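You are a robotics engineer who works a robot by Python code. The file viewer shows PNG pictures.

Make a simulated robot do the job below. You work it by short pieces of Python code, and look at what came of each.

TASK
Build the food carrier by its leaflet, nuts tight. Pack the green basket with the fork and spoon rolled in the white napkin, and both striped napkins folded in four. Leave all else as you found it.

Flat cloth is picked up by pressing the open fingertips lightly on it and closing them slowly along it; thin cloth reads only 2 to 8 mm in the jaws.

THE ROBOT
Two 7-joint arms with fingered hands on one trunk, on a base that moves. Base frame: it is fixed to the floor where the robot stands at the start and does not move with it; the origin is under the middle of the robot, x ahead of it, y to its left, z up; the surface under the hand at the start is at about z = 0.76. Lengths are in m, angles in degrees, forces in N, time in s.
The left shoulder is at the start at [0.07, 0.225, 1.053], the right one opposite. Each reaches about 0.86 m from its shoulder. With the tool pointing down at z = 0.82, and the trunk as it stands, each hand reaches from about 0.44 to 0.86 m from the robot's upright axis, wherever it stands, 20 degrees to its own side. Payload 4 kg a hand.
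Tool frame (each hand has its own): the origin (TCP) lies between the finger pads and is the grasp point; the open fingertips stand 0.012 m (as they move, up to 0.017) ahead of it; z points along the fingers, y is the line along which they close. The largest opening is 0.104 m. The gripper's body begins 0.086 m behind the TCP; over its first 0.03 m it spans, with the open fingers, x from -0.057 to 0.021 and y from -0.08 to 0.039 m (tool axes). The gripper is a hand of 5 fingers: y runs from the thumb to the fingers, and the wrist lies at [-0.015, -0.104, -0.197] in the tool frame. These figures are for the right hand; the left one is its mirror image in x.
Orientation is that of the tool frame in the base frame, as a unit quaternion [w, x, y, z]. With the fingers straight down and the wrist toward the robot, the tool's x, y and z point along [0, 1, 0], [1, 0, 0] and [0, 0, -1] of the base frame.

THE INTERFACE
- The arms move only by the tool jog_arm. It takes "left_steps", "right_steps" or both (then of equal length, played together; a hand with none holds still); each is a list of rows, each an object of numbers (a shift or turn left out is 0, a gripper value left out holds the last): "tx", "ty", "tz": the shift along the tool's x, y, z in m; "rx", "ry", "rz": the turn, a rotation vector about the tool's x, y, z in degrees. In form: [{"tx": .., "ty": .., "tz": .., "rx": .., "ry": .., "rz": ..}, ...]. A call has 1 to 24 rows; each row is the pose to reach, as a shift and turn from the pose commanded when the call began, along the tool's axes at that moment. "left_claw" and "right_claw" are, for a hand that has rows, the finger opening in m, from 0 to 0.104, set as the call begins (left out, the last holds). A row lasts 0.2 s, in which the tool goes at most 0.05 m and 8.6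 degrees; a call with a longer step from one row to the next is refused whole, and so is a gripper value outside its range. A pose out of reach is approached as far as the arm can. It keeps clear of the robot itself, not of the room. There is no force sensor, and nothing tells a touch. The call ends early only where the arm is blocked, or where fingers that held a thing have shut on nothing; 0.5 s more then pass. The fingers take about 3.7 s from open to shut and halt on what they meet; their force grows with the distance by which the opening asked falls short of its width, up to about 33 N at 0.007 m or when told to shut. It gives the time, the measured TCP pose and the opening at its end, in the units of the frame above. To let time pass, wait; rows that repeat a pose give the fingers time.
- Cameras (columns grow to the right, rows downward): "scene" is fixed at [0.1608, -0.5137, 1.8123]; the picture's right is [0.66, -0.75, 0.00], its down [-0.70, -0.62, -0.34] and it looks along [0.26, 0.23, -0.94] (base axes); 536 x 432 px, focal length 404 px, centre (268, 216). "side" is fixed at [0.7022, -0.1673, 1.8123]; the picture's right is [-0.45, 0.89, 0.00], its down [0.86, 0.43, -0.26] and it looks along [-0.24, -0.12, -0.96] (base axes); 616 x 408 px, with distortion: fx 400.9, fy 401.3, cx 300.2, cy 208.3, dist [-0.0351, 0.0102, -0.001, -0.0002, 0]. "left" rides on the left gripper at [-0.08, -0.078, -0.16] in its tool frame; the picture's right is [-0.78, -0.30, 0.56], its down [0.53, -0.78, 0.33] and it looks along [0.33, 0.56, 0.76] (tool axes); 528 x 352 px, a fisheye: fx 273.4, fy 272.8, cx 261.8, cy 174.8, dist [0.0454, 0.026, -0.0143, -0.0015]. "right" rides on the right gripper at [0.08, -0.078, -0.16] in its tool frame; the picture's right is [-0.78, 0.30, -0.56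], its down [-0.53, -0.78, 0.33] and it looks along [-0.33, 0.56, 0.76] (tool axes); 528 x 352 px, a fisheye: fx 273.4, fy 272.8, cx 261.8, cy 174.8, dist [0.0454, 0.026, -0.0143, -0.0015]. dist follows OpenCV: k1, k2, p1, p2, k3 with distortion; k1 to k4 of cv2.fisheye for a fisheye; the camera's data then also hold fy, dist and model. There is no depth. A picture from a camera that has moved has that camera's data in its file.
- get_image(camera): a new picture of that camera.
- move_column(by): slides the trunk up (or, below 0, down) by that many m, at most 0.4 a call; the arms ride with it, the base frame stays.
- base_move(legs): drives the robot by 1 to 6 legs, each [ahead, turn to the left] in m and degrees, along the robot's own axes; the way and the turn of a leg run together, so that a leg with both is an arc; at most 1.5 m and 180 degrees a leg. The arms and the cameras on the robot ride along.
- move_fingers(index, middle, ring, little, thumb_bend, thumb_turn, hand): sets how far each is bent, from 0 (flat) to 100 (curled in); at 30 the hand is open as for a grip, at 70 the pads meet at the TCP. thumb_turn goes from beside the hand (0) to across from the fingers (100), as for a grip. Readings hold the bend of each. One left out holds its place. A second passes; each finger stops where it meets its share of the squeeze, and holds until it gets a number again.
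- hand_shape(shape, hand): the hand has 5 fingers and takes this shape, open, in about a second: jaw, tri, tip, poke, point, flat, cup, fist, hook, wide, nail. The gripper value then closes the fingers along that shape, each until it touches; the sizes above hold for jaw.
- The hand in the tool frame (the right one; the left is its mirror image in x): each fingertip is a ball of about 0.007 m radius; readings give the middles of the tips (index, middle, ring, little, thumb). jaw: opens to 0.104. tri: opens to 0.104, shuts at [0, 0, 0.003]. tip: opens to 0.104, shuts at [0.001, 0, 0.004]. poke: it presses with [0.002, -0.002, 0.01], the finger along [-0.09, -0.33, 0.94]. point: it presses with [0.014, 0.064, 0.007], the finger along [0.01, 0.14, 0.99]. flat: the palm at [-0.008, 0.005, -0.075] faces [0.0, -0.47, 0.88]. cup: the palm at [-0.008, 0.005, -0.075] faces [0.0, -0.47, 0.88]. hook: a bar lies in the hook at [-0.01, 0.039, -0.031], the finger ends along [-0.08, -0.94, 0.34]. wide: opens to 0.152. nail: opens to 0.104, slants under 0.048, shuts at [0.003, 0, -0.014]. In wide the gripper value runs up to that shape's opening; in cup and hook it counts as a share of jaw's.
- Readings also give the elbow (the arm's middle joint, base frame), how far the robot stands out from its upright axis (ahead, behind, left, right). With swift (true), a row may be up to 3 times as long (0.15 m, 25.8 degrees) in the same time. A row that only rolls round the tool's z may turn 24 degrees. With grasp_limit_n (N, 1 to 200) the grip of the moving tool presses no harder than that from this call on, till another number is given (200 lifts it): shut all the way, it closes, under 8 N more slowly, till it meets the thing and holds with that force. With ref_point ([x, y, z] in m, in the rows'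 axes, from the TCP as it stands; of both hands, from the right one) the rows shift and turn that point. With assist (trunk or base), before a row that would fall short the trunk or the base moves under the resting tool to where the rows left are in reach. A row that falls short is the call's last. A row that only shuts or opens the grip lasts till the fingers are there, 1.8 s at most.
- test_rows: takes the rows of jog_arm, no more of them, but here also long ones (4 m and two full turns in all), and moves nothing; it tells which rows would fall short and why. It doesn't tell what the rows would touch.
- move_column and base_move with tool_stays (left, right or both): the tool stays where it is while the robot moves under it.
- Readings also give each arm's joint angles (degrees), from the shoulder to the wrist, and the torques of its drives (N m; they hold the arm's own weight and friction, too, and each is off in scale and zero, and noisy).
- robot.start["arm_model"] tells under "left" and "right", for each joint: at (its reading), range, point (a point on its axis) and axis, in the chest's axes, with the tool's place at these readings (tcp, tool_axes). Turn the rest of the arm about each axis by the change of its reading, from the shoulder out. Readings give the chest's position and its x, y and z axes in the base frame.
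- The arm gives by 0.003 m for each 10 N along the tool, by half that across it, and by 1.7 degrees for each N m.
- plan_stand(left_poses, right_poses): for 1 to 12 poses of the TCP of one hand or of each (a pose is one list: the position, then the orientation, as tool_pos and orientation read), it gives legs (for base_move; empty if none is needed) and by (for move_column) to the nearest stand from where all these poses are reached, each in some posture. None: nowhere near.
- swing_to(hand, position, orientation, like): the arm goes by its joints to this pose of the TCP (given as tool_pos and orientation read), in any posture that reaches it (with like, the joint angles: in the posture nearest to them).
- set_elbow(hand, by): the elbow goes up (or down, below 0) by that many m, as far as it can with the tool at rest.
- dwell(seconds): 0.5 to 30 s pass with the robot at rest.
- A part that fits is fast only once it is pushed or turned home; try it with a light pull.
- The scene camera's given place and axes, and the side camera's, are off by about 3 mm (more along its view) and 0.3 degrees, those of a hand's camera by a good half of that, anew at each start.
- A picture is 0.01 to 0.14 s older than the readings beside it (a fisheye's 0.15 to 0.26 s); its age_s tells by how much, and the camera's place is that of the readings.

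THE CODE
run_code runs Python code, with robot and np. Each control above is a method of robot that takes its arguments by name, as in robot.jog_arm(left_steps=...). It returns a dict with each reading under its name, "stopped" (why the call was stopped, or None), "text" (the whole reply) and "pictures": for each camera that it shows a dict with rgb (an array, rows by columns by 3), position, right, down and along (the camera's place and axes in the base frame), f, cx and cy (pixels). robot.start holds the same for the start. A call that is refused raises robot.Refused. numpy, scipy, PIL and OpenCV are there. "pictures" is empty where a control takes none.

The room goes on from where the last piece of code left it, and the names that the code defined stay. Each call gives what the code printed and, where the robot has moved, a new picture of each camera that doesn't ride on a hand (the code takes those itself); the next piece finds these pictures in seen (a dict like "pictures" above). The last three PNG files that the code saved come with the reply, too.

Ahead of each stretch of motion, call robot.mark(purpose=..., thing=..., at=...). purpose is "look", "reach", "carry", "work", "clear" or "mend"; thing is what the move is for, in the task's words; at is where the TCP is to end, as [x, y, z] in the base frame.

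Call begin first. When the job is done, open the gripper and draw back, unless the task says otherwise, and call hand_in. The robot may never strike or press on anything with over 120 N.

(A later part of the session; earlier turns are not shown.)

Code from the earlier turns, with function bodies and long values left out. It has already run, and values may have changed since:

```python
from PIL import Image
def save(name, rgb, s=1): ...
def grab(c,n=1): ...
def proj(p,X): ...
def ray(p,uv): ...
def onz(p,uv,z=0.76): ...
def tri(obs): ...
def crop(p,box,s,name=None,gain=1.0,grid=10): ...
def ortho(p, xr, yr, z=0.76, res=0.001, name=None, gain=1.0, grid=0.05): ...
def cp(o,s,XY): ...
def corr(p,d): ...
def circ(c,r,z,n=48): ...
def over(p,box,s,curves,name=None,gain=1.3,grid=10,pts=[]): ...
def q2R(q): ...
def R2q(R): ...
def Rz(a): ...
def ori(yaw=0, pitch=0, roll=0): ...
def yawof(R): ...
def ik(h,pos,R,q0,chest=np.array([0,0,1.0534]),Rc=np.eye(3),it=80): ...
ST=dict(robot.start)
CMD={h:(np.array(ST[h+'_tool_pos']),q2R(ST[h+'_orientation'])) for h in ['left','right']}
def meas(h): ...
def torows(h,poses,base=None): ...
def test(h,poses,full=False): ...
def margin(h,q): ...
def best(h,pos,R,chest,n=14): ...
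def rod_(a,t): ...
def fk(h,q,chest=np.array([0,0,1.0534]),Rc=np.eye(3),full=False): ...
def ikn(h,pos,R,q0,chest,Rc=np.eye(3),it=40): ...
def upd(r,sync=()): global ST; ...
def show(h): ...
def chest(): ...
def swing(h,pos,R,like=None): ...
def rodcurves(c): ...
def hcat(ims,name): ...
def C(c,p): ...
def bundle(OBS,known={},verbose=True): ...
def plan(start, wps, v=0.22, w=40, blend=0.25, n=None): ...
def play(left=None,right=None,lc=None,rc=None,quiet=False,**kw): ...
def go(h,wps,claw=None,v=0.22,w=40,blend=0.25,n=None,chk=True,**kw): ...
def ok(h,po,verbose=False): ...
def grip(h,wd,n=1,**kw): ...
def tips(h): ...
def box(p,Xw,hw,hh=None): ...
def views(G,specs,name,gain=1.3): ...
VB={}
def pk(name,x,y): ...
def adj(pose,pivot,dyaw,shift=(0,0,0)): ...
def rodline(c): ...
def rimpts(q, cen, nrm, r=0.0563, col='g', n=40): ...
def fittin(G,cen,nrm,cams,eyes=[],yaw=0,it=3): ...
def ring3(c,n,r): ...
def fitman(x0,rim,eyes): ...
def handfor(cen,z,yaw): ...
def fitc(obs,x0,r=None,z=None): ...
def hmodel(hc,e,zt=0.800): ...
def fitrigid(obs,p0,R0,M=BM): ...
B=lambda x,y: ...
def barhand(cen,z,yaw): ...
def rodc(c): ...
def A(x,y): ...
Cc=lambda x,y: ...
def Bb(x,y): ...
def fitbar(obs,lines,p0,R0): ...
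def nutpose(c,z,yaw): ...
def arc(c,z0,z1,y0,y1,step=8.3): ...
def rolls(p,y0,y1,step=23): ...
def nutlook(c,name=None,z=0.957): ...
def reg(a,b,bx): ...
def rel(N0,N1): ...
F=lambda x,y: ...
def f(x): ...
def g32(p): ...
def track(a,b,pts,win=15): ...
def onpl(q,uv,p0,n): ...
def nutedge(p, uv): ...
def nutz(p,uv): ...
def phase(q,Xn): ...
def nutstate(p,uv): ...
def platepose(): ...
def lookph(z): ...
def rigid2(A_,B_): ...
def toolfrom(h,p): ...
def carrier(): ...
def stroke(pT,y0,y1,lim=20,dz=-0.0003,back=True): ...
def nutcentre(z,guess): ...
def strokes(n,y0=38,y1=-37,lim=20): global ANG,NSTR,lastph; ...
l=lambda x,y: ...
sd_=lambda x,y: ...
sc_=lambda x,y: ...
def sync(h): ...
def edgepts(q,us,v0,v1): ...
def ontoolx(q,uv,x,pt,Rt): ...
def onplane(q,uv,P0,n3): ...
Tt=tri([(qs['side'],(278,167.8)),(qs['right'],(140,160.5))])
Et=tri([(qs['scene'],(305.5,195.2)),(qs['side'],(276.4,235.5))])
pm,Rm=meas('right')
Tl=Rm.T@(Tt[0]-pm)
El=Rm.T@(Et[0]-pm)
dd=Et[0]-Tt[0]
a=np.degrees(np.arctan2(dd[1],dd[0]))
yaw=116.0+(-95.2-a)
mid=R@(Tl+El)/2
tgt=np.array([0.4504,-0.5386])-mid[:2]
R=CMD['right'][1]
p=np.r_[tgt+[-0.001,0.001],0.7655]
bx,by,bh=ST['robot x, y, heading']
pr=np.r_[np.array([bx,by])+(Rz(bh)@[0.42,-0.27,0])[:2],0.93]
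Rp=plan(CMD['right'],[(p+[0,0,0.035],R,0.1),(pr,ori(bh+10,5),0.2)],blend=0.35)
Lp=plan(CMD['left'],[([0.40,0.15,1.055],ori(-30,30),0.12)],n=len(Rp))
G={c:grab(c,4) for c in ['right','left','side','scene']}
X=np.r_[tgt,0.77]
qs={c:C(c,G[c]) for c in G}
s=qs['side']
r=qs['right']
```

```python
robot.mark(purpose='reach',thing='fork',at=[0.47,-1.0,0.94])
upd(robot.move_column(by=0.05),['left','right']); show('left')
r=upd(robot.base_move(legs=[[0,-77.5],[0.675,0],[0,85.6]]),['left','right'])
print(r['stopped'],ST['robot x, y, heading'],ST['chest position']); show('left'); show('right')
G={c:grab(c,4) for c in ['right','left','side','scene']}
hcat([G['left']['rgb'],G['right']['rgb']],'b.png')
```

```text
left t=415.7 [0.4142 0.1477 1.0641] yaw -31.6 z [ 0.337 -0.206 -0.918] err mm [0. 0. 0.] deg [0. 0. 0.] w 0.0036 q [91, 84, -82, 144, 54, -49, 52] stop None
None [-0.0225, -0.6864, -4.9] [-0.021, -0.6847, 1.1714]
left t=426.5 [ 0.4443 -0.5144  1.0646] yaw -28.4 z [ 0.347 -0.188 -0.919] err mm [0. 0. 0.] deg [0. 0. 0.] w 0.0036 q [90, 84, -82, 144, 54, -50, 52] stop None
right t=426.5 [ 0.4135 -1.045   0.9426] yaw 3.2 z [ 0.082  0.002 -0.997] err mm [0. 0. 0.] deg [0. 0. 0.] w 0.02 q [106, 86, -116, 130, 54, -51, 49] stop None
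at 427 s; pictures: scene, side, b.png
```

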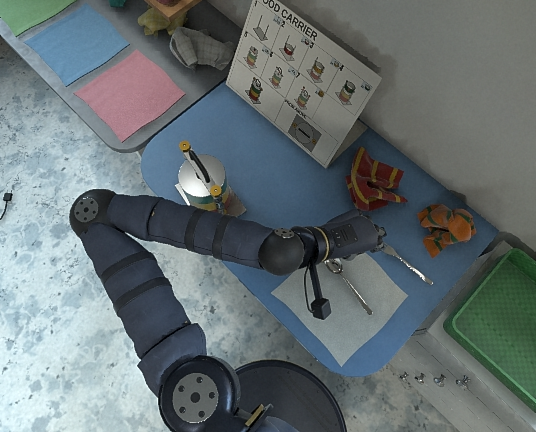

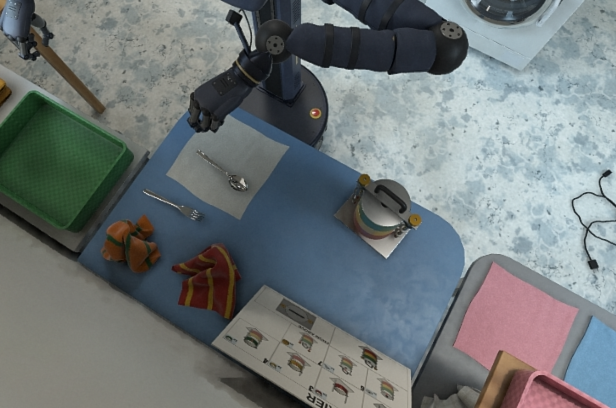

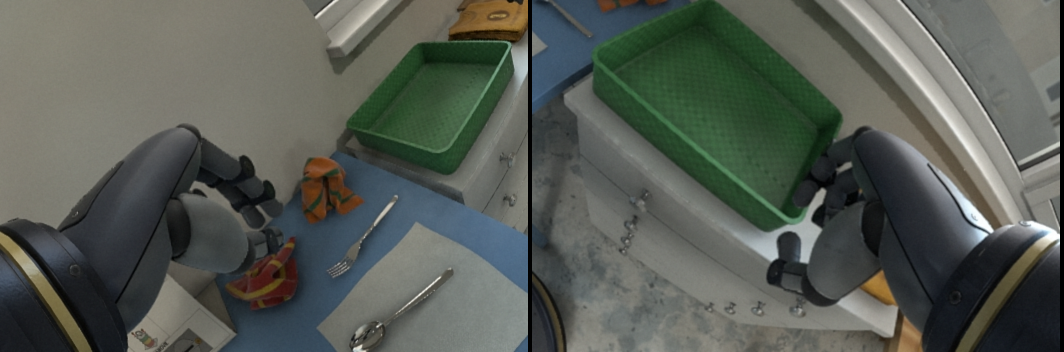

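```python
G={c:grab(c,8) for c in ['right','left','side','scene']}
qs={c:C(c,G[c]) for c in G}
NP=[[0.5464,-0.4235,0.763],[0.524,-0.670,0.763],[0.296,-0.400,0.763],[0.276,-0.646,0.763],[0.4673,-0.4416,0.775],[0.4239,-0.628,0.764],[0.5895,-0.509,0.775],[0.590,-0.583,0.770],[0.594,-0.703,0.764]]
Image.fromarray(over(qs['left'],(280,140,528,352),5,[],gain=1.4,pts=NP)).save('a.png')
X=np.array([0.59,-0.6,0.77])
views(G,[('scene',X,45,8,[],NP),('side',X,45,8,[],NP)],'b.png',gain=1.2)
views(G,[('side',meas('left')[0],40,8,[],list(tips('left'))),('scene',meas('left')[0],40,8,[],list(tips('left')))],'c.png',gain=1.8)
```

```text
b.png [('scene', (356, 213, 446, 303), 8, 0), ('side', (129, 159, 219, 249), 8, 724)]
c.png [('side', (163, 82, 243, 162), 8, 0), ('scene', (327, 207, 407, 287), 8, 644)]
at 427 s; pictures: a.png, b.png, c.png
```

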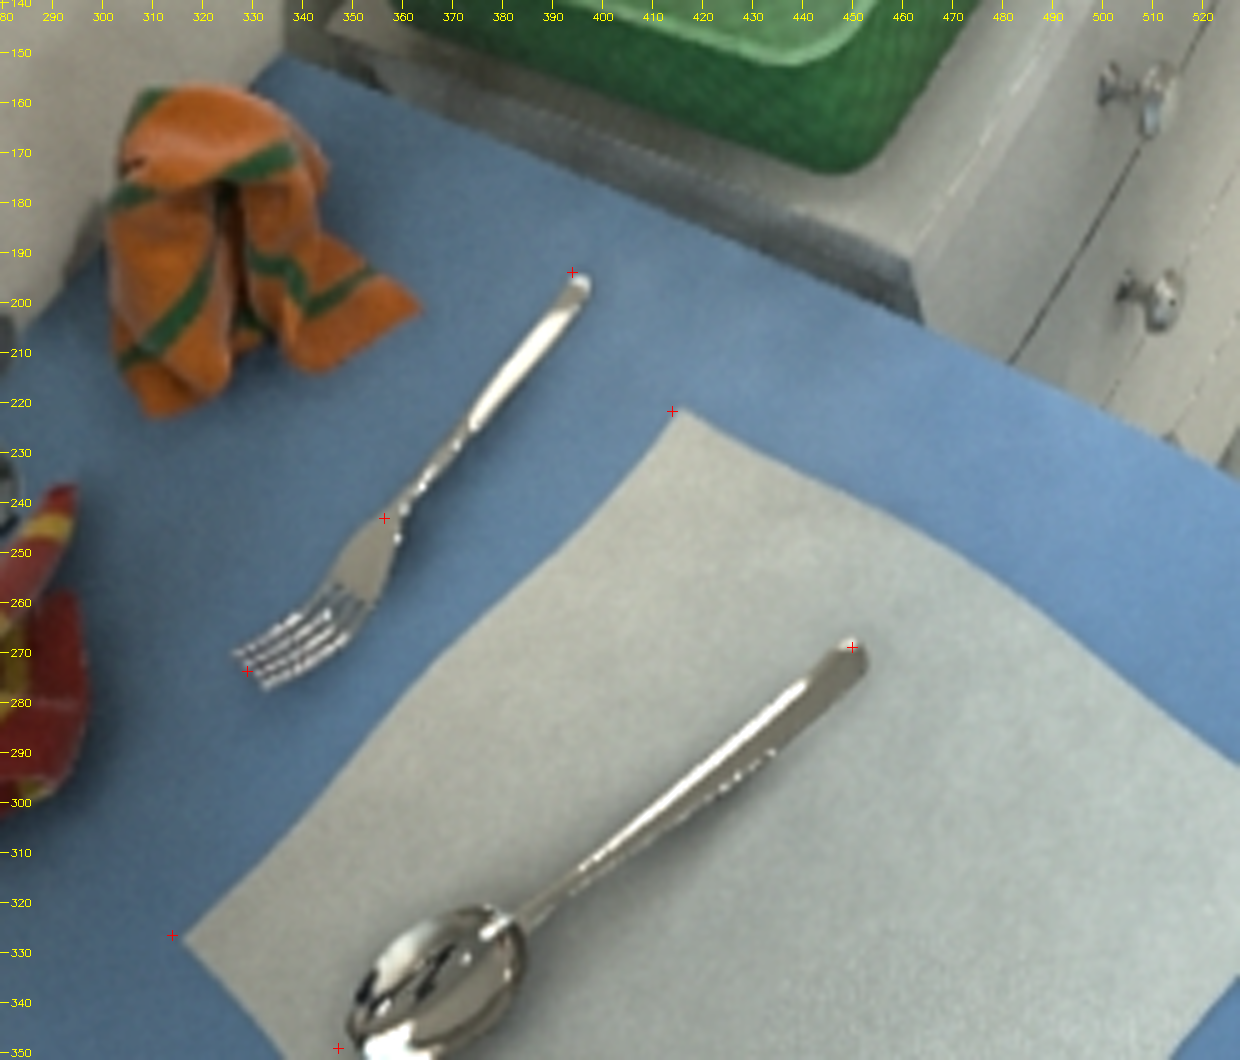

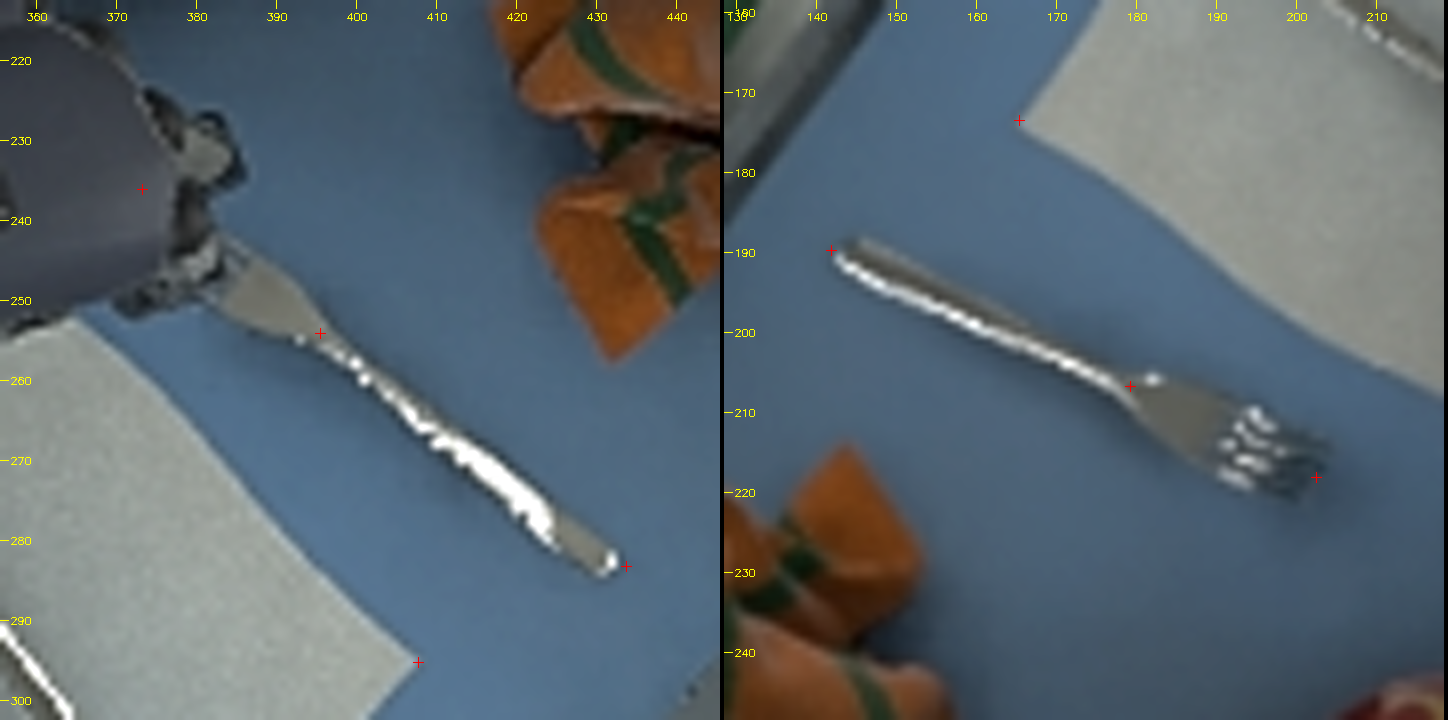

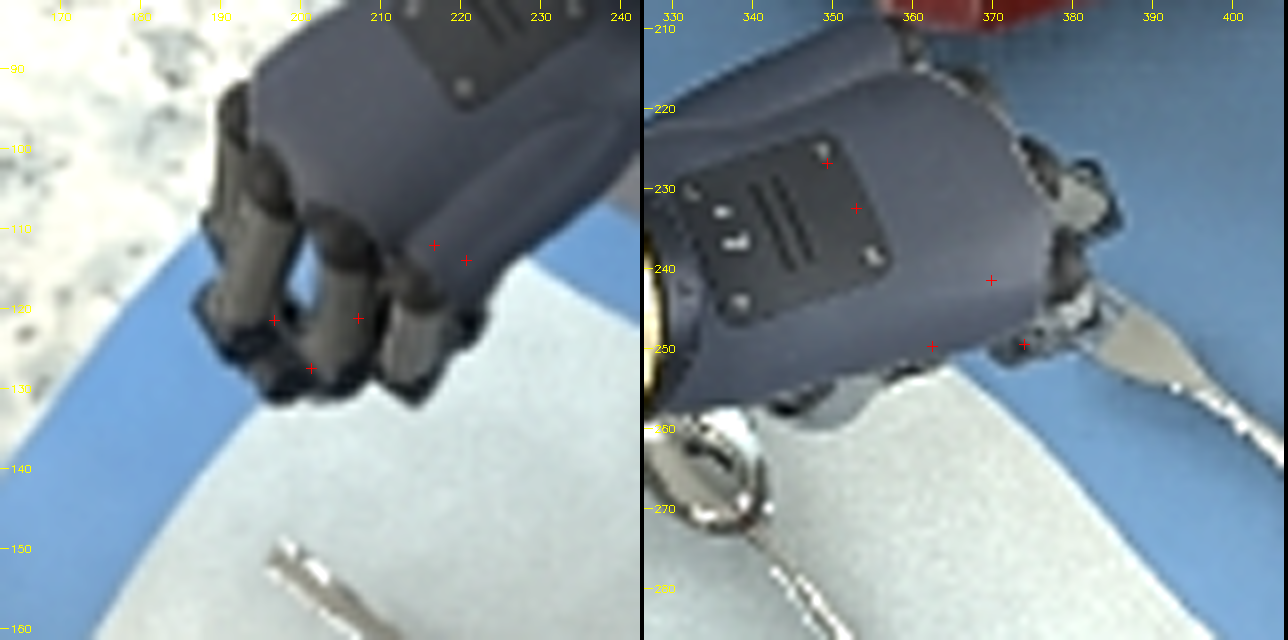

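```python
sync('left'); sync('right')
FT=np.array([0.5890,-0.509,0.775]); FE=np.array([0.5928,-0.702,0.763])
d=(FE-FT)[:2]; d/=np.linalg.norm(d); n=np.array([-d[1],d[0]]); ang=np.degrees(np.arctan2(d[1],d[0])); print(ang)
g=FT[:2]+d*0.101; R=ori(90+ang,3.5)
robot.mark(purpose='reach',thing='fork',at=[g[0],g[1],0.762])
Rp=plan(CMD['right'],[([0.55,-0.70,0.90],R),([g[0],g[1]-0.005,0.83],R,0.18),([g[0],g[1],0.79],R,0.1)],blend=0.35)
Lp=plan(CMD['left'],[([0.53,-0.34,0.90],ori(-22,5),0.16)],blend=0.35)
a,b=ok('right',Rp),ok('left',Lp); print(a,b,len(Rp),len(Lp))
if a and b: play(left=Lp,right=Rp,lc=0.045)
print(ST['left_elbow'],ST['right_elbow'])
G={c:grab(c,6) for c in ['right','left']}
qs={c:C(c,G[c]) for c in G}
cur=[np.array([np.r_[FT[:2]+d*s,z] for s in np.linspace(0,0.194,20)]) for z in (0.762,0.772,0.782)]
Image.fromarray(over(qs['right'],(120,130,340,300),6,cur,gain=1.6,pts=list(tips('right')[[0,4]]))).save('a.png')
save('b.png',G['left']['rgb'],2)
```

```text
-88.87204230933222
True True 16 10
left t=430.1 [ 0.5302 -0.3402  0.9001] yaw -22.0 z [ 0.079 -0.031 -0.996] err mm [ 0.2 -0.2  0.1] deg [0.1 0.1 0. ] w 0.0432 q [78, 83, -92, 108, 75, -36, 14] stop None
right t=430.1 [ 0.5903 -0.6096  0.7895] yaw 1.2 z [ 0.059  0.003 -0.998] err mm [-0.7  0.4 -0.5] deg [0.1 0.1 0.1] w 0.02 q [72, -4, -100, 64, 35, -63, 82] stop None
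[0.152, -0.147, 1.158] [0.342, -0.896, 1.064]
at 430 s; pictures: scene, side, a.png, b.png
```

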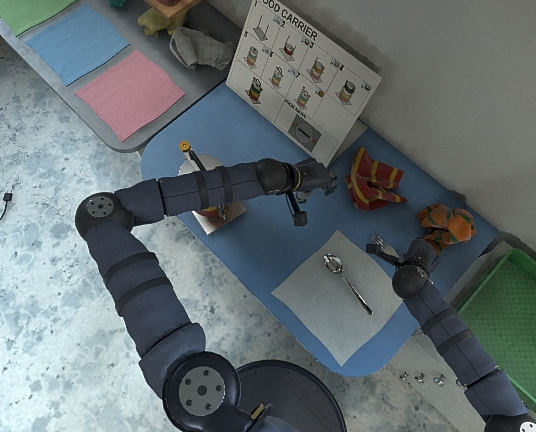

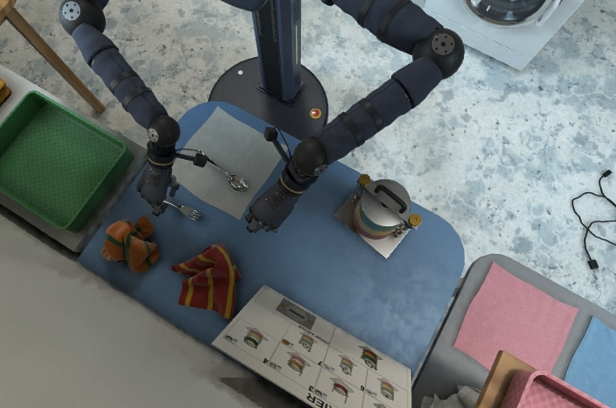

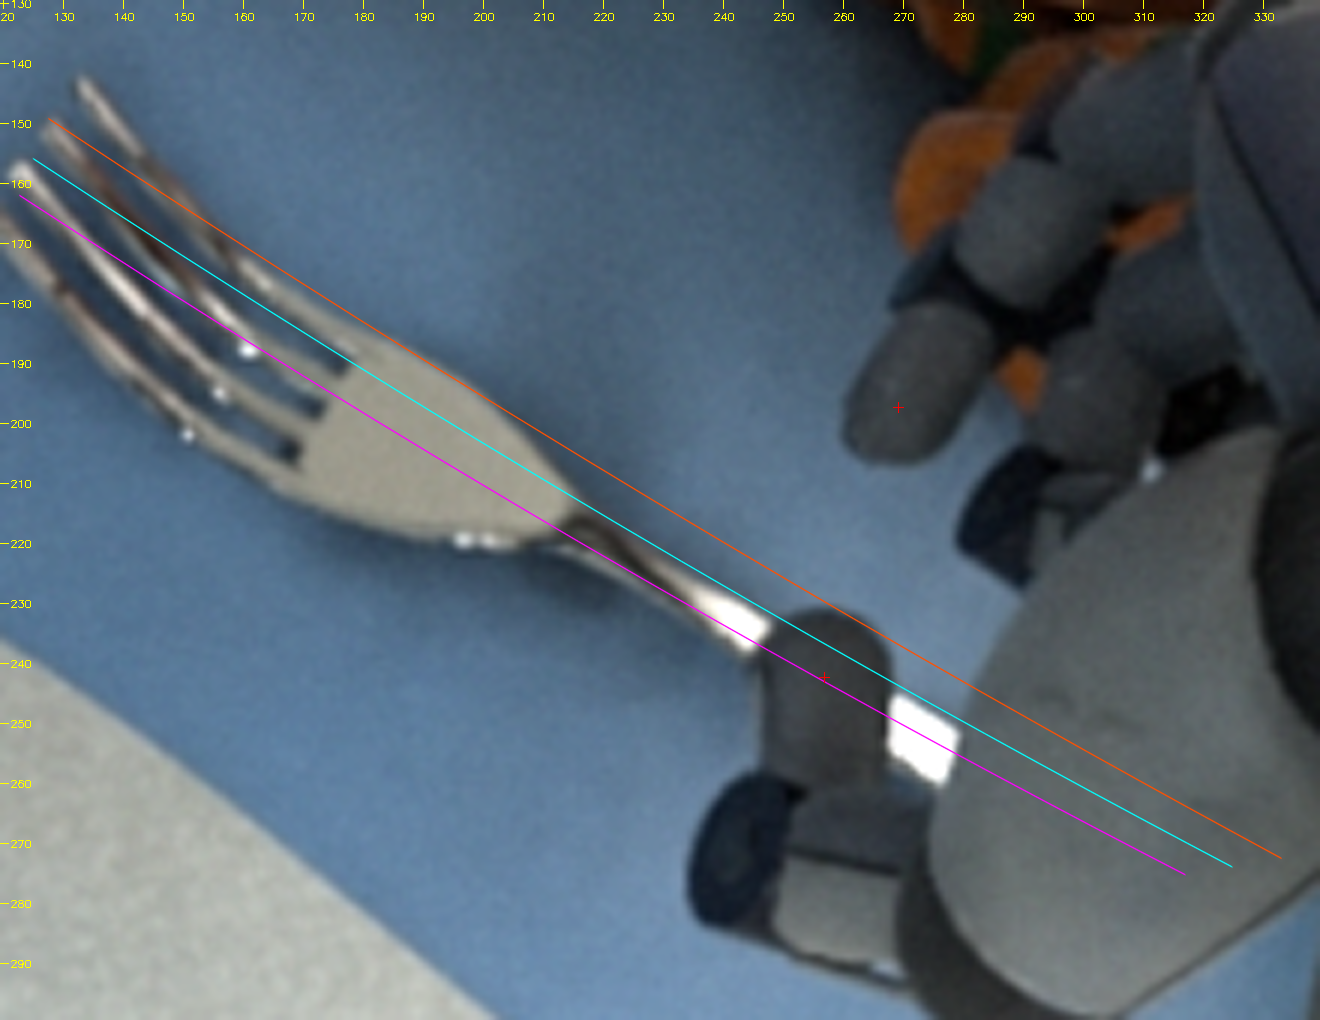

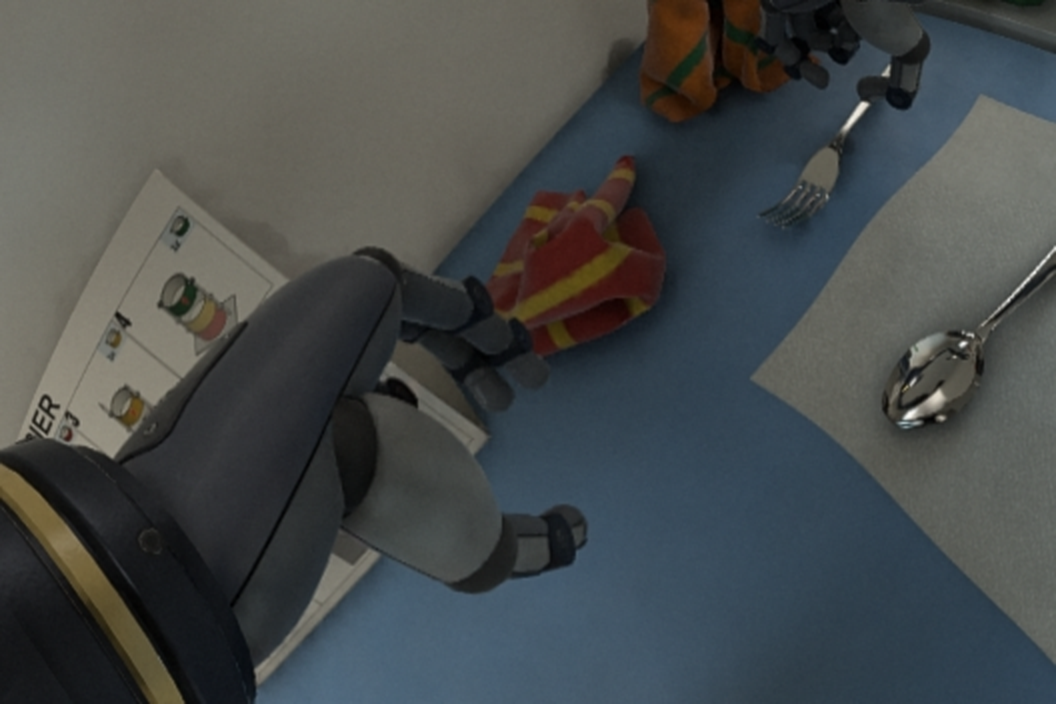

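```python
G0=VB['b.png'][1]
ims=[ortho(C(c,G0[c]),(0.565,0.62),(-0.715,-0.495),z=0.764,res=0.0002,grid=0.01,gain=1.2) for c in ['scene','side','left']]
ims.append(ortho(qs['right'],(0.565,0.62),(-0.715,-0.495),z=0.764,res=0.0002,grid=0.01,gain=1.5))
Image.fromarray(np.vstack(ims)).save('a.png')
for c in ['scene','side','left']: print(c,G0[c]['position'])
print(qs['right']['position'])
```

```text
scene [ 0.1608 -0.5137  1.8123]
side [ 0.7022 -0.1673  1.8123]
left [ 0.2883 -0.5206  1.1807]
[ 0.5009 -0.5323  0.9457]
at 430 s; pictures: a.png
```

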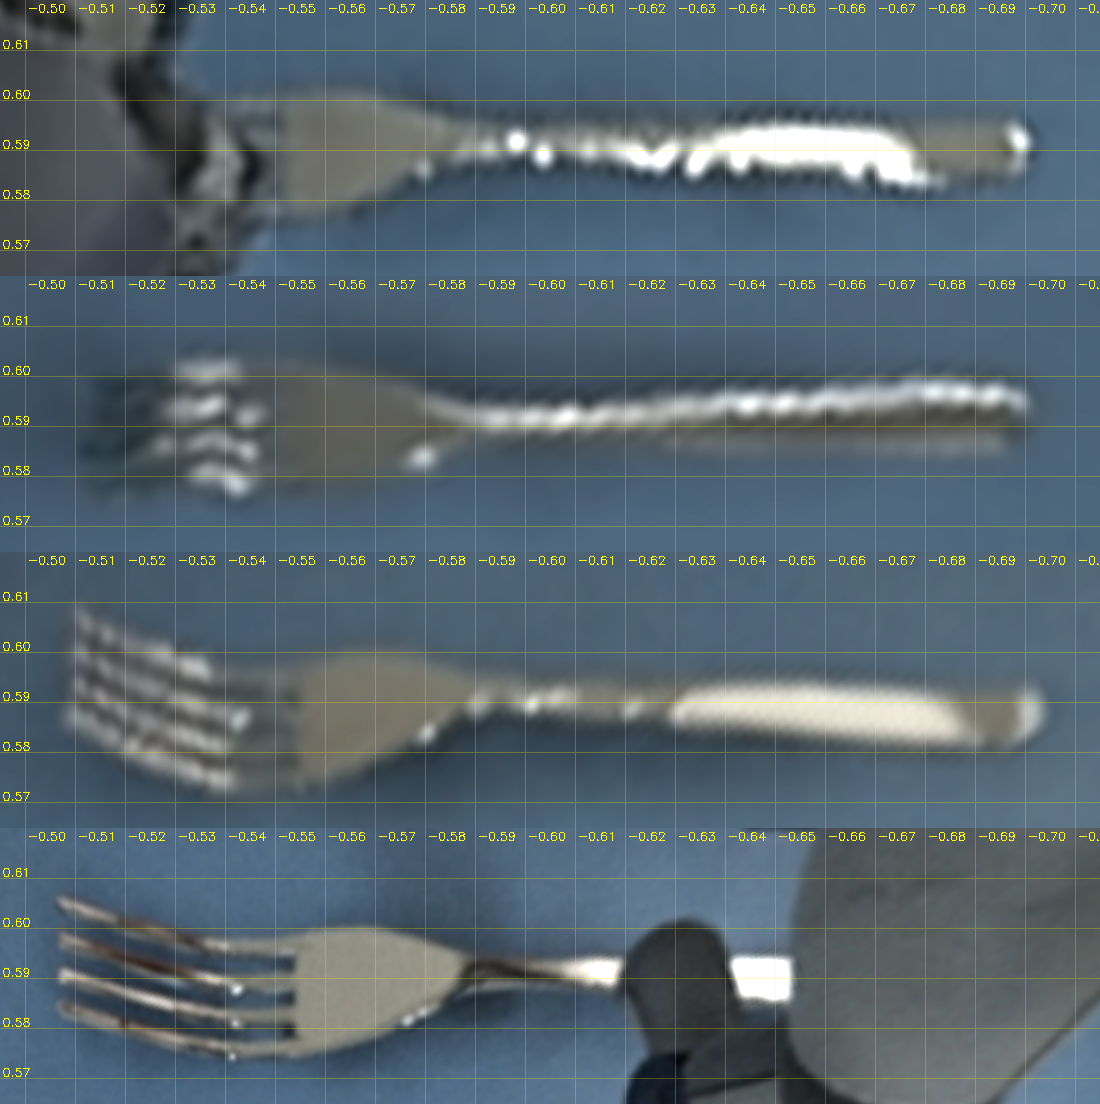

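```python
t=tips('right')[[0,4]]; off=t.mean(0)-CMD['right'][0]; print(off)
p=np.array([0.5875,-0.612,0.7733])-off; R=CMD['right'][1]; print(p)
go('right',[(p,R,0.06)])
print(tips('right')[[0,4]])
Gb=grab('right',3)
grip('right',0.0,n=1,grasp_limit_n=5)
print(tips('right')[[0,4]],ST['right_fingertips'])
G={c:grab(c,4) for c in ['right']}
hcat([over(C('right',x),(120,125,310,280),5,[],gain=1.8) for x in (Gb,G['right'])],'a.png')
```

```text
[-0.0021  0.0026  0.0137]
[ 0.5896 -0.6146  0.7596]
right t=431.3 [ 0.5889 -0.614   0.7596] yaw 1.2 z [ 0.059  0.003 -0.998] err mm [-0.7  0.6 -0. ] deg [0.1 0.1 0.1] w 0.02 q [65, -4, -94, 62, 28, -63, 78] stop None
[[ 0.605  -0.6109  0.7737]
 [ 0.5699 -0.6127  0.7739]]
right t=433.0 [ 0.5888 -0.6141  0.76  ] yaw 1.2 z [ 0.061  0.002 -0.998] err mm [-0.8  0.5  0.4] deg [0.  0.  0.1] w 0.0008 q [65, -4, -94, 62, 28, -63, 78] stop None
[[ 0.5938 -0.6102  0.7731]
 [ 0.5762 -0.6118  0.7745]] [[0.0038, 0.0059, -0.0128], [-0.0086, -0.0045, -0.0523], [-0.0248, -0.0073, -0.0607], [-0.0365, -0.0069, -0.066], [0.0026, -0.0116, -0.0152]]
at 433 s; pictures: scene, side, a.png
```

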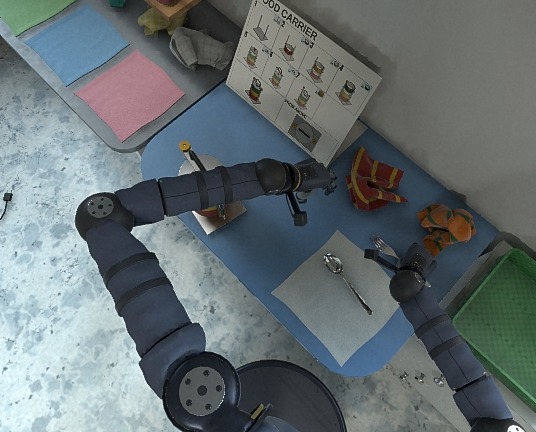

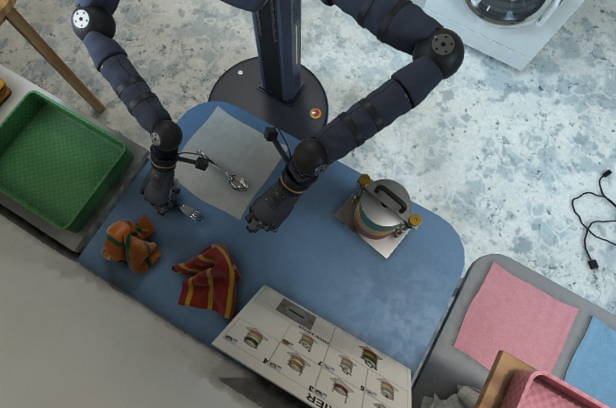

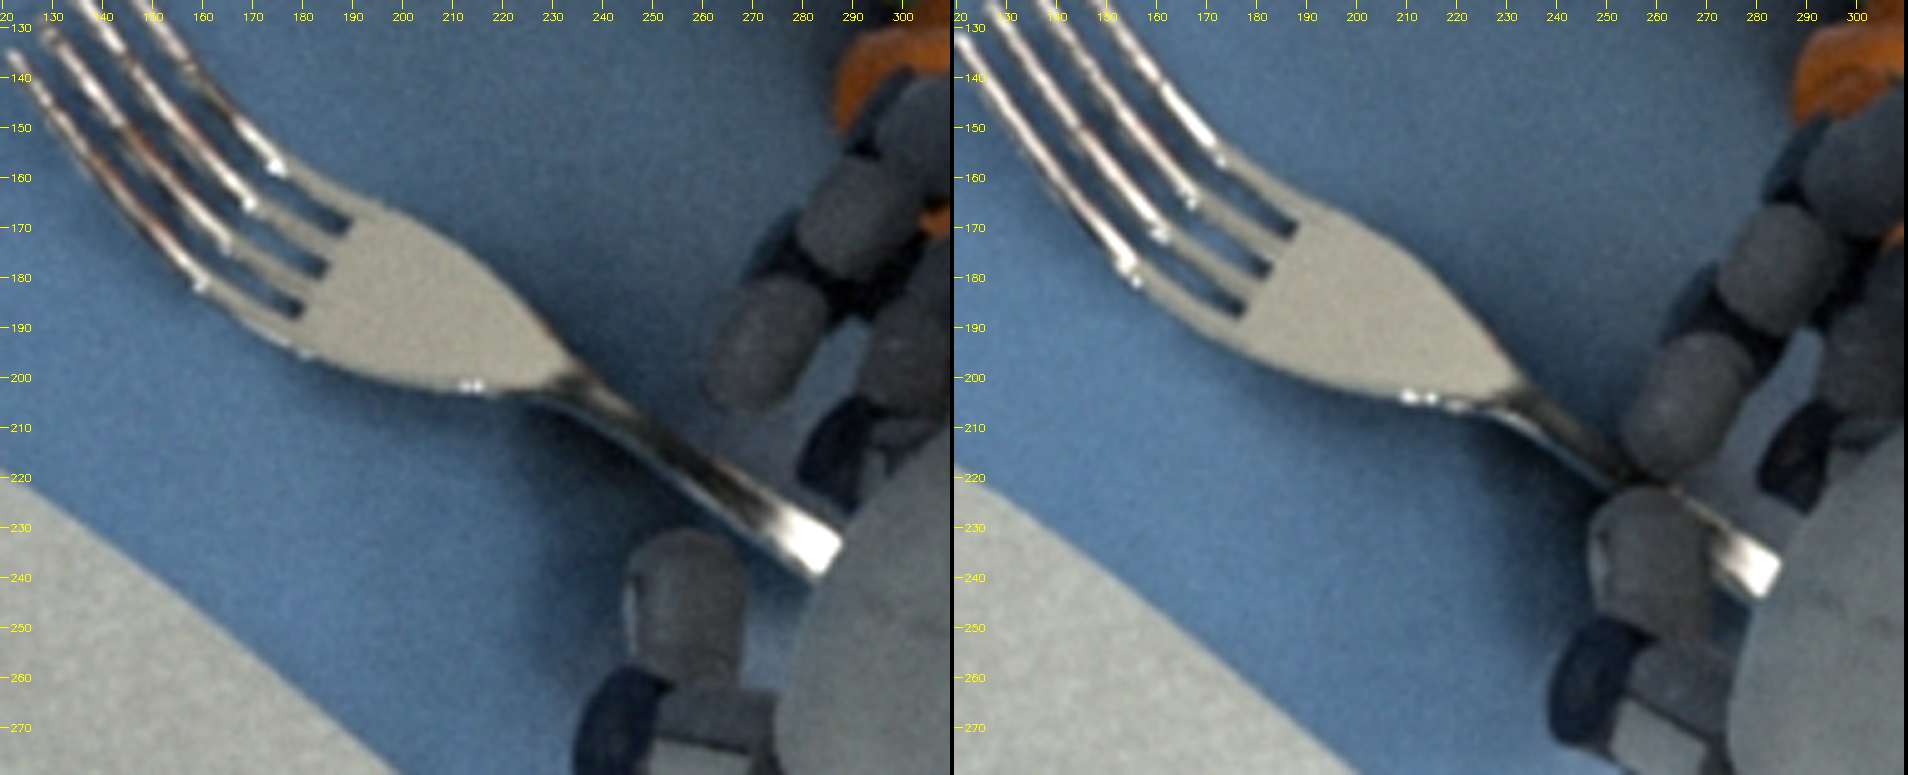

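```python
robot.mark(purpose='carry',thing='fork',at=[0.455,-0.54,0.772])
p,R=CMD['right']
go('right',[(p+[0,0,0.016],R,0.035),(p+[0,0,0.04],R,0.06)])
print(ST['right_fingertips'])
Gb=G['right']
G={c:grab(c,4) for c in ['right','side','scene','left']}
hcat([over(C('right',x),(110,105,310,280),4,[],gain=1.8) for x in (Gb,G['right'])],'a.png')
X=p+[0,0,0.04]
views(G,[('scene',X,45,6),('side',X,50,6),('left',X,70,4)],'b.png',gain=1.6)
```

```text
right t=434.6 [ 0.5887 -0.614   0.7994] yaw 1.3 z [ 0.059  0.003 -0.998] err mm [-0.9  0.6 -0.2] deg [0.1 0.1 0.2] w 0.0003 q [68, -3, -91, 67, 30, -68, 77] stop None
[[0.0038, 0.0059, -0.0128], [-0.0079, -0.003, -0.0576], [-0.0247, -0.0065, -0.0638], [-0.0374, -0.0059, -0.0687], [0.0026, -0.0116, -0.0152]]
b.png [('scene', (364, 214, 454, 304), 6, 0), ('side', (116, 149, 216, 249), 6, 544), ('left', (354, 0, 494, 140), 4, 1148)]
at 435 s; pictures: scene, side, a.png, b.png
```

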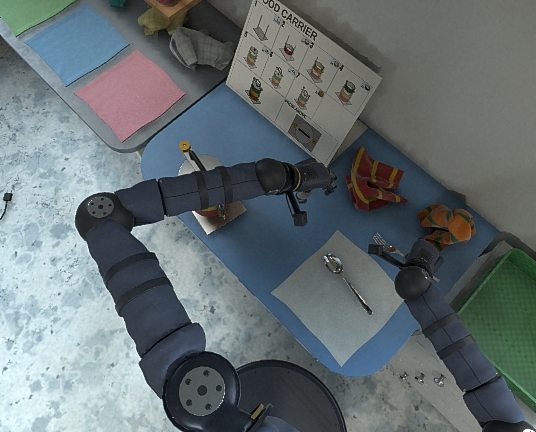

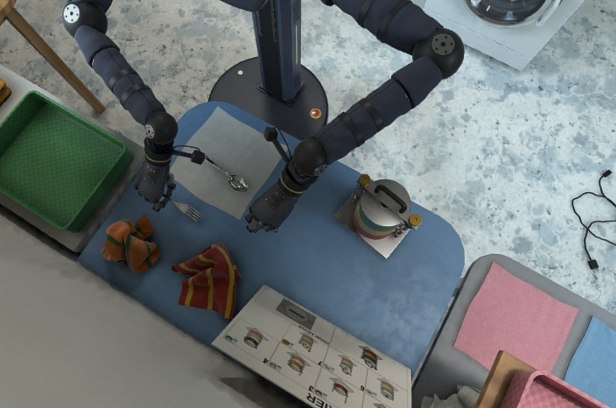

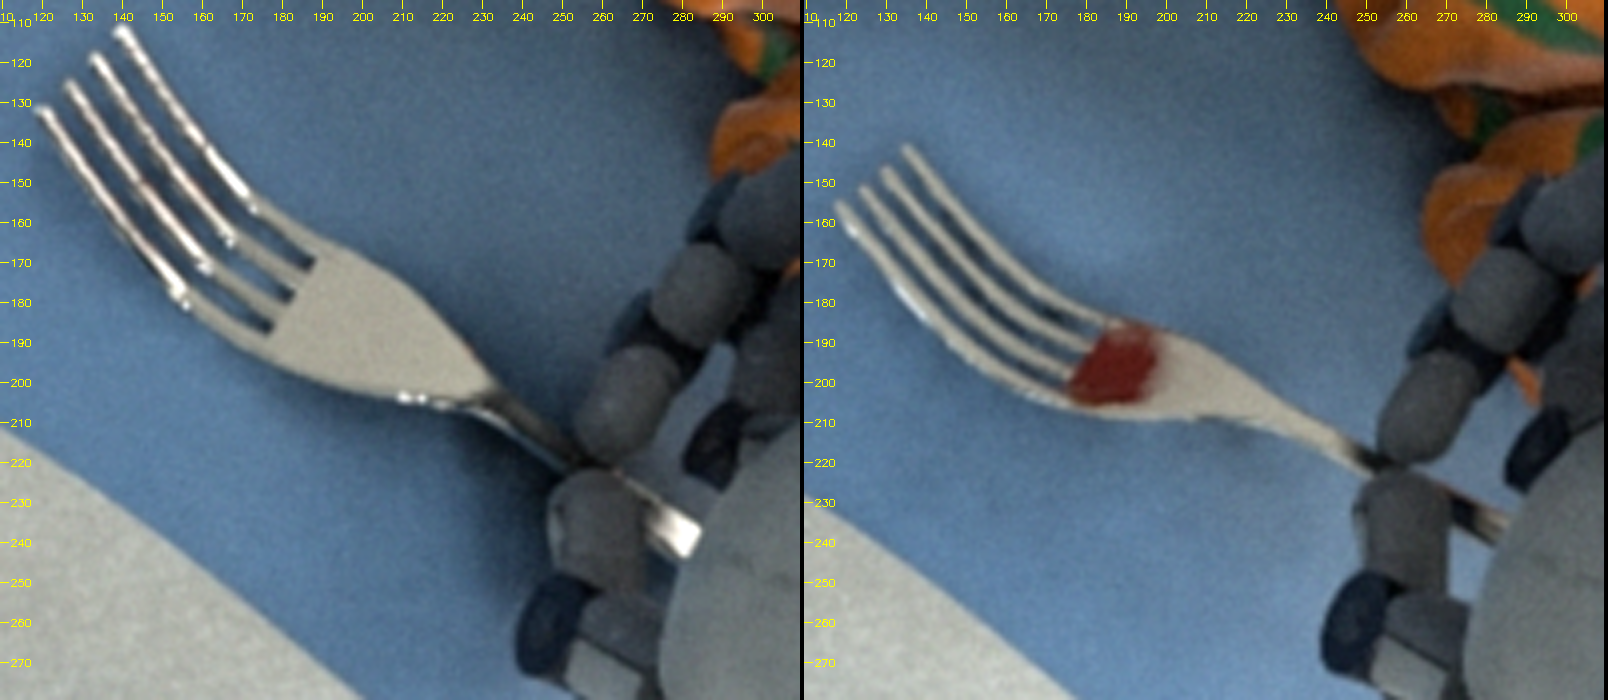

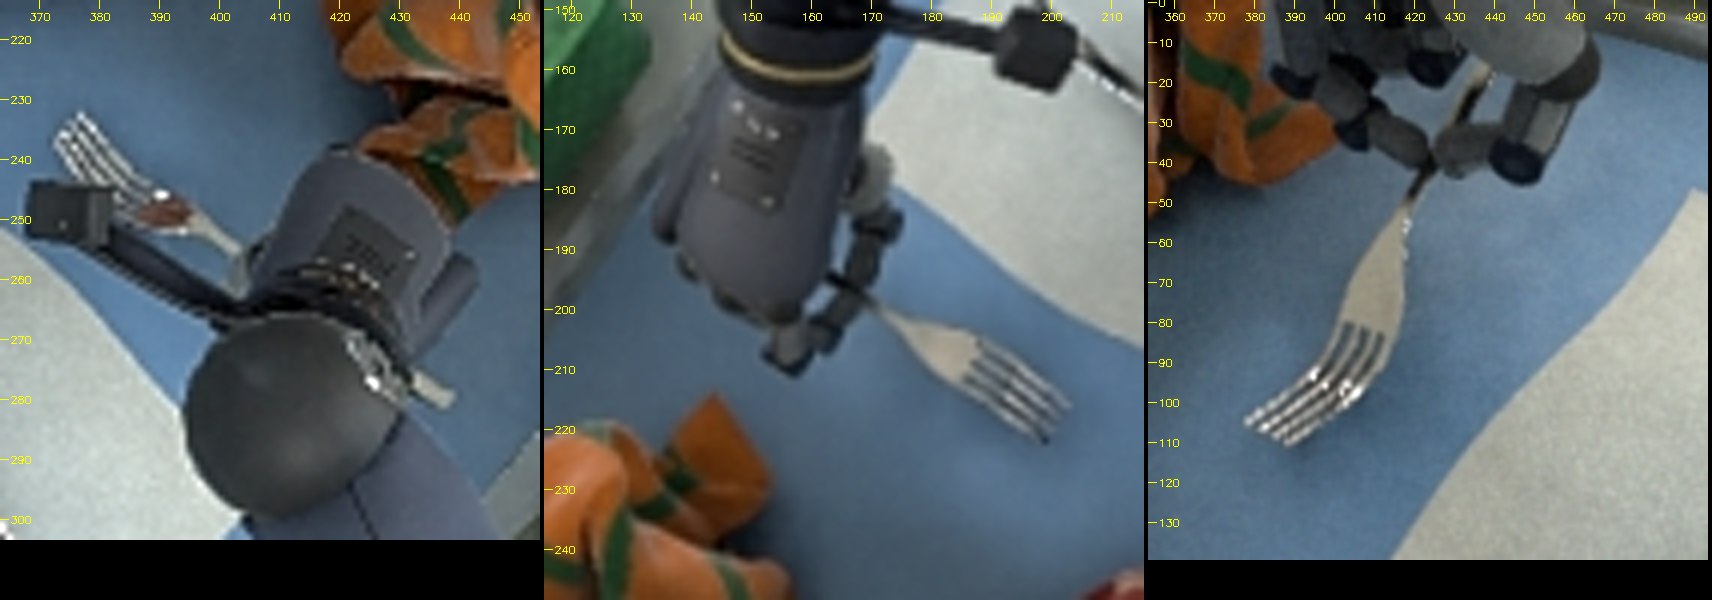

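```python
qs={c:C(c,G[c]) for c in G}
Tt=tri([(qs['right'],(127,148.3)),(qs['side'],(201.3,219)),(qs['scene'],(374.5,234.8)),(qs['left'],(383.3,108))]); print(Tt)
print('far tine',tri([(qs['right'],(135.5,141.5)),(qs['side'],(199.2,221.7)),(qs['left'],(378,104.7))]))
print('near tine',tri([(qs['right'],(119,155.5)),(qs['side'],(203.2,216.3)),(qs['left'],(388,110.5))]))
Rt_=tri([(qs['right'],(182,193)),(qs['side'],(186.5,208)),(qs['left'],(407,81.5))]); print('root',Rt_)
t=tips('right')[[0,4]].mean(0); print(t)
s=qs['scene']; r=ray(s,(438.5,280.5))
for k in np.arange(1.05,1.14,0.01):
    P=s['position']+r*k; print(P,np.linalg.norm(P-Tt[0]))
```

```text
(array([ 0.5934, -0.5104,  0.7784]), [2.08, 0.32, 0.39, 1.39])
far tine (array([ 0.6025, -0.5123,  0.7777]), [1.67, 0.47, 0.86])
near tine (array([ 0.585 , -0.5096,  0.7792]), [1.69, 0.45, 1.14])
root (array([ 0.5865, -0.5596,  0.7808]), [3.04, 0.44, 1.24])
[ 0.585  -0.6109  0.8132]
[ 0.5679 -0.6907  0.8586] 0.1989730389285023
[ 0.5718 -0.6924  0.8495] 0.1965941470012545
[ 0.5756 -0.694   0.8404] 0.19470040331200775
[ 0.5795 -0.6957  0.8314] 0.19330606680744933
[ 0.5834 -0.6974  0.8223] 0.19242199427111661
[ 0.5872 -0.6991  0.8132] 0.19205523240459046
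[ 0.5911 -0.7008  0.8042] 0.19220874253969011
[ 0.5949 -0.7025  0.7951] 0.19288128245995373
[ 0.5988 -0.7042  0.786 ] 0.19406745615404977
at 435 s; pictures: none, as the robot has not moved
```

```python
pm,Rm=meas('right'); root_l=Rm.T@(Rt_[0]-pm); tip_l=Rm.T@(Tt[0]-pm); pin_l=Rm.T@(t-pm)
R=ori(-2.5,3.5,14)
pf=np.r_[np.array([0.4565,-0.485])-(R@root_l)[:2],0.7865-(R@pin_l)[2]]
print(pf,pf+R@root_l,pf+R@tip_l,pf+R@pin_l)
robot.mark(purpose='carry',thing='fork',at=pf.tolist())
p,R0=CMD['right']
go('right',[(p+[-0.03,0.015,0.02],ori(0,3.5,6),0.1),(pf+[0.01,0,0.04],R,0.12),(pf+[0,0,0.02],R,0.06)],blend=0.4)
G={c:grab(c,4) for c in ['right','side','scene','left']}
X=pf+[0,0.03,0]
views(G,[('right',X,110,3),('side',X,45,7),('left',X,90,3)],'b.png',gain=1.4)
```

```text
[ 0.4558 -0.5423  0.7723] [ 0.4565 -0.485   0.7673] [ 0.4659 -0.4371  0.7767] [ 0.452  -0.5425  0.7865]
right t=437.0 [ 0.4554 -0.5422  0.7922] yaw -2.5 z [ 0.067  0.236 -0.969] err mm [-0.4  0.1 -0.1] deg [-0.2  0.1  0. ] w 0.0003 q [58, -2, -94, 90, 16, -78, 100] stop None
b.png [('right', (100, 107, 320, 327), 3, 0), ('side', (181, 131, 271, 221), 7, 664), ('left', (348, 72, 528, 252), 3, 1298)]
at 437 s; pictures: scene, side, b.png
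```

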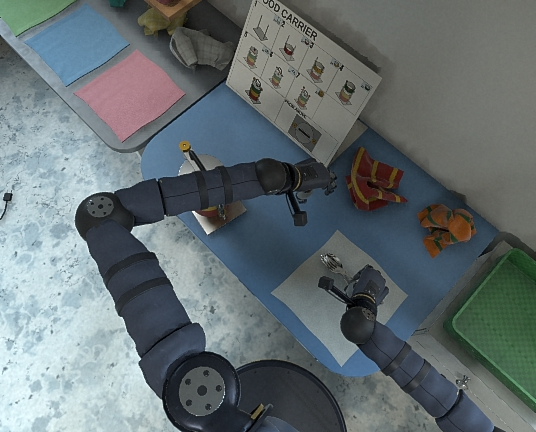

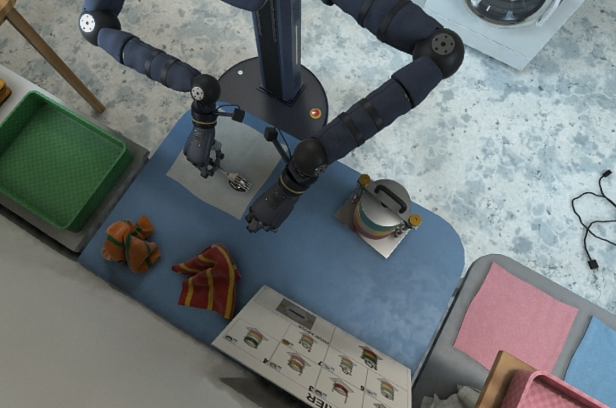

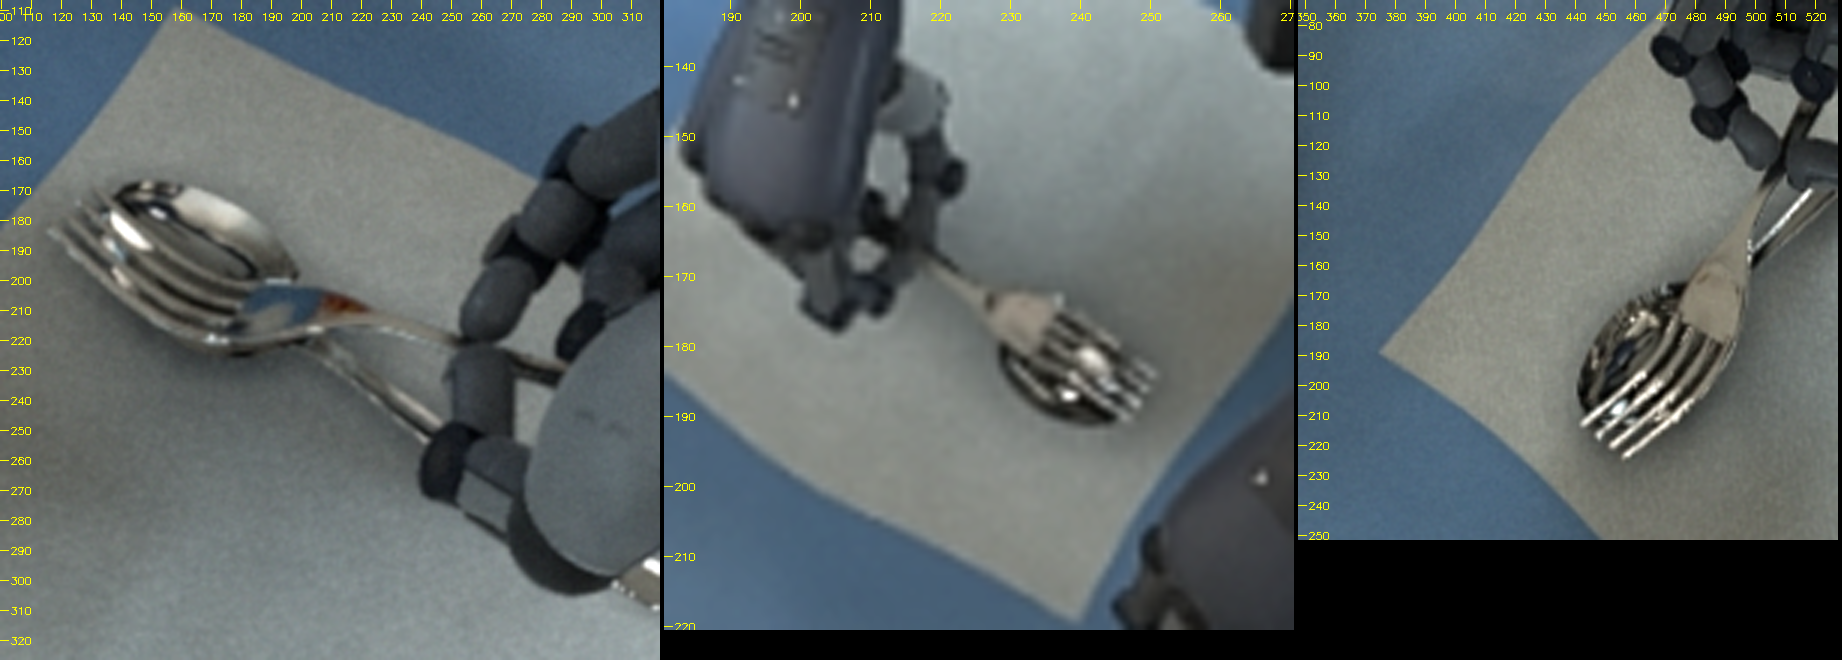

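```python
qs={c:C(c,G[c]) for c in G}
Tt=tri([(qs['right'],(123,177)),(qs['side'],(248.5,186.3)),(qs['left'],(450,219))]); print(Tt)
Rt_=tri([(qs['right'],(182,208)),(qs['side'],(234.5,177)),(qs['left'],(485,181))]); print('root',Rt_)
t=tips('right')[[0,4]].mean(0); print(t)
views(G,[('scene',X,45,7),('side',X,45,7)],'b.png',gain=1.4)
```

```text
(array([ 0.4553, -0.4409,  0.7754]), [1.42, 0.41, 0.7])
root (array([ 0.4493, -0.4899,  0.7779]), [2.04, 0.86, 2.73])
[ 0.4519 -0.5426  0.8064]
b.png [('scene', (299, 229, 389, 319), 7, 0), ('side', (181, 131, 271, 221), 7, 634)]
at 437 s; pictures: b.png
```

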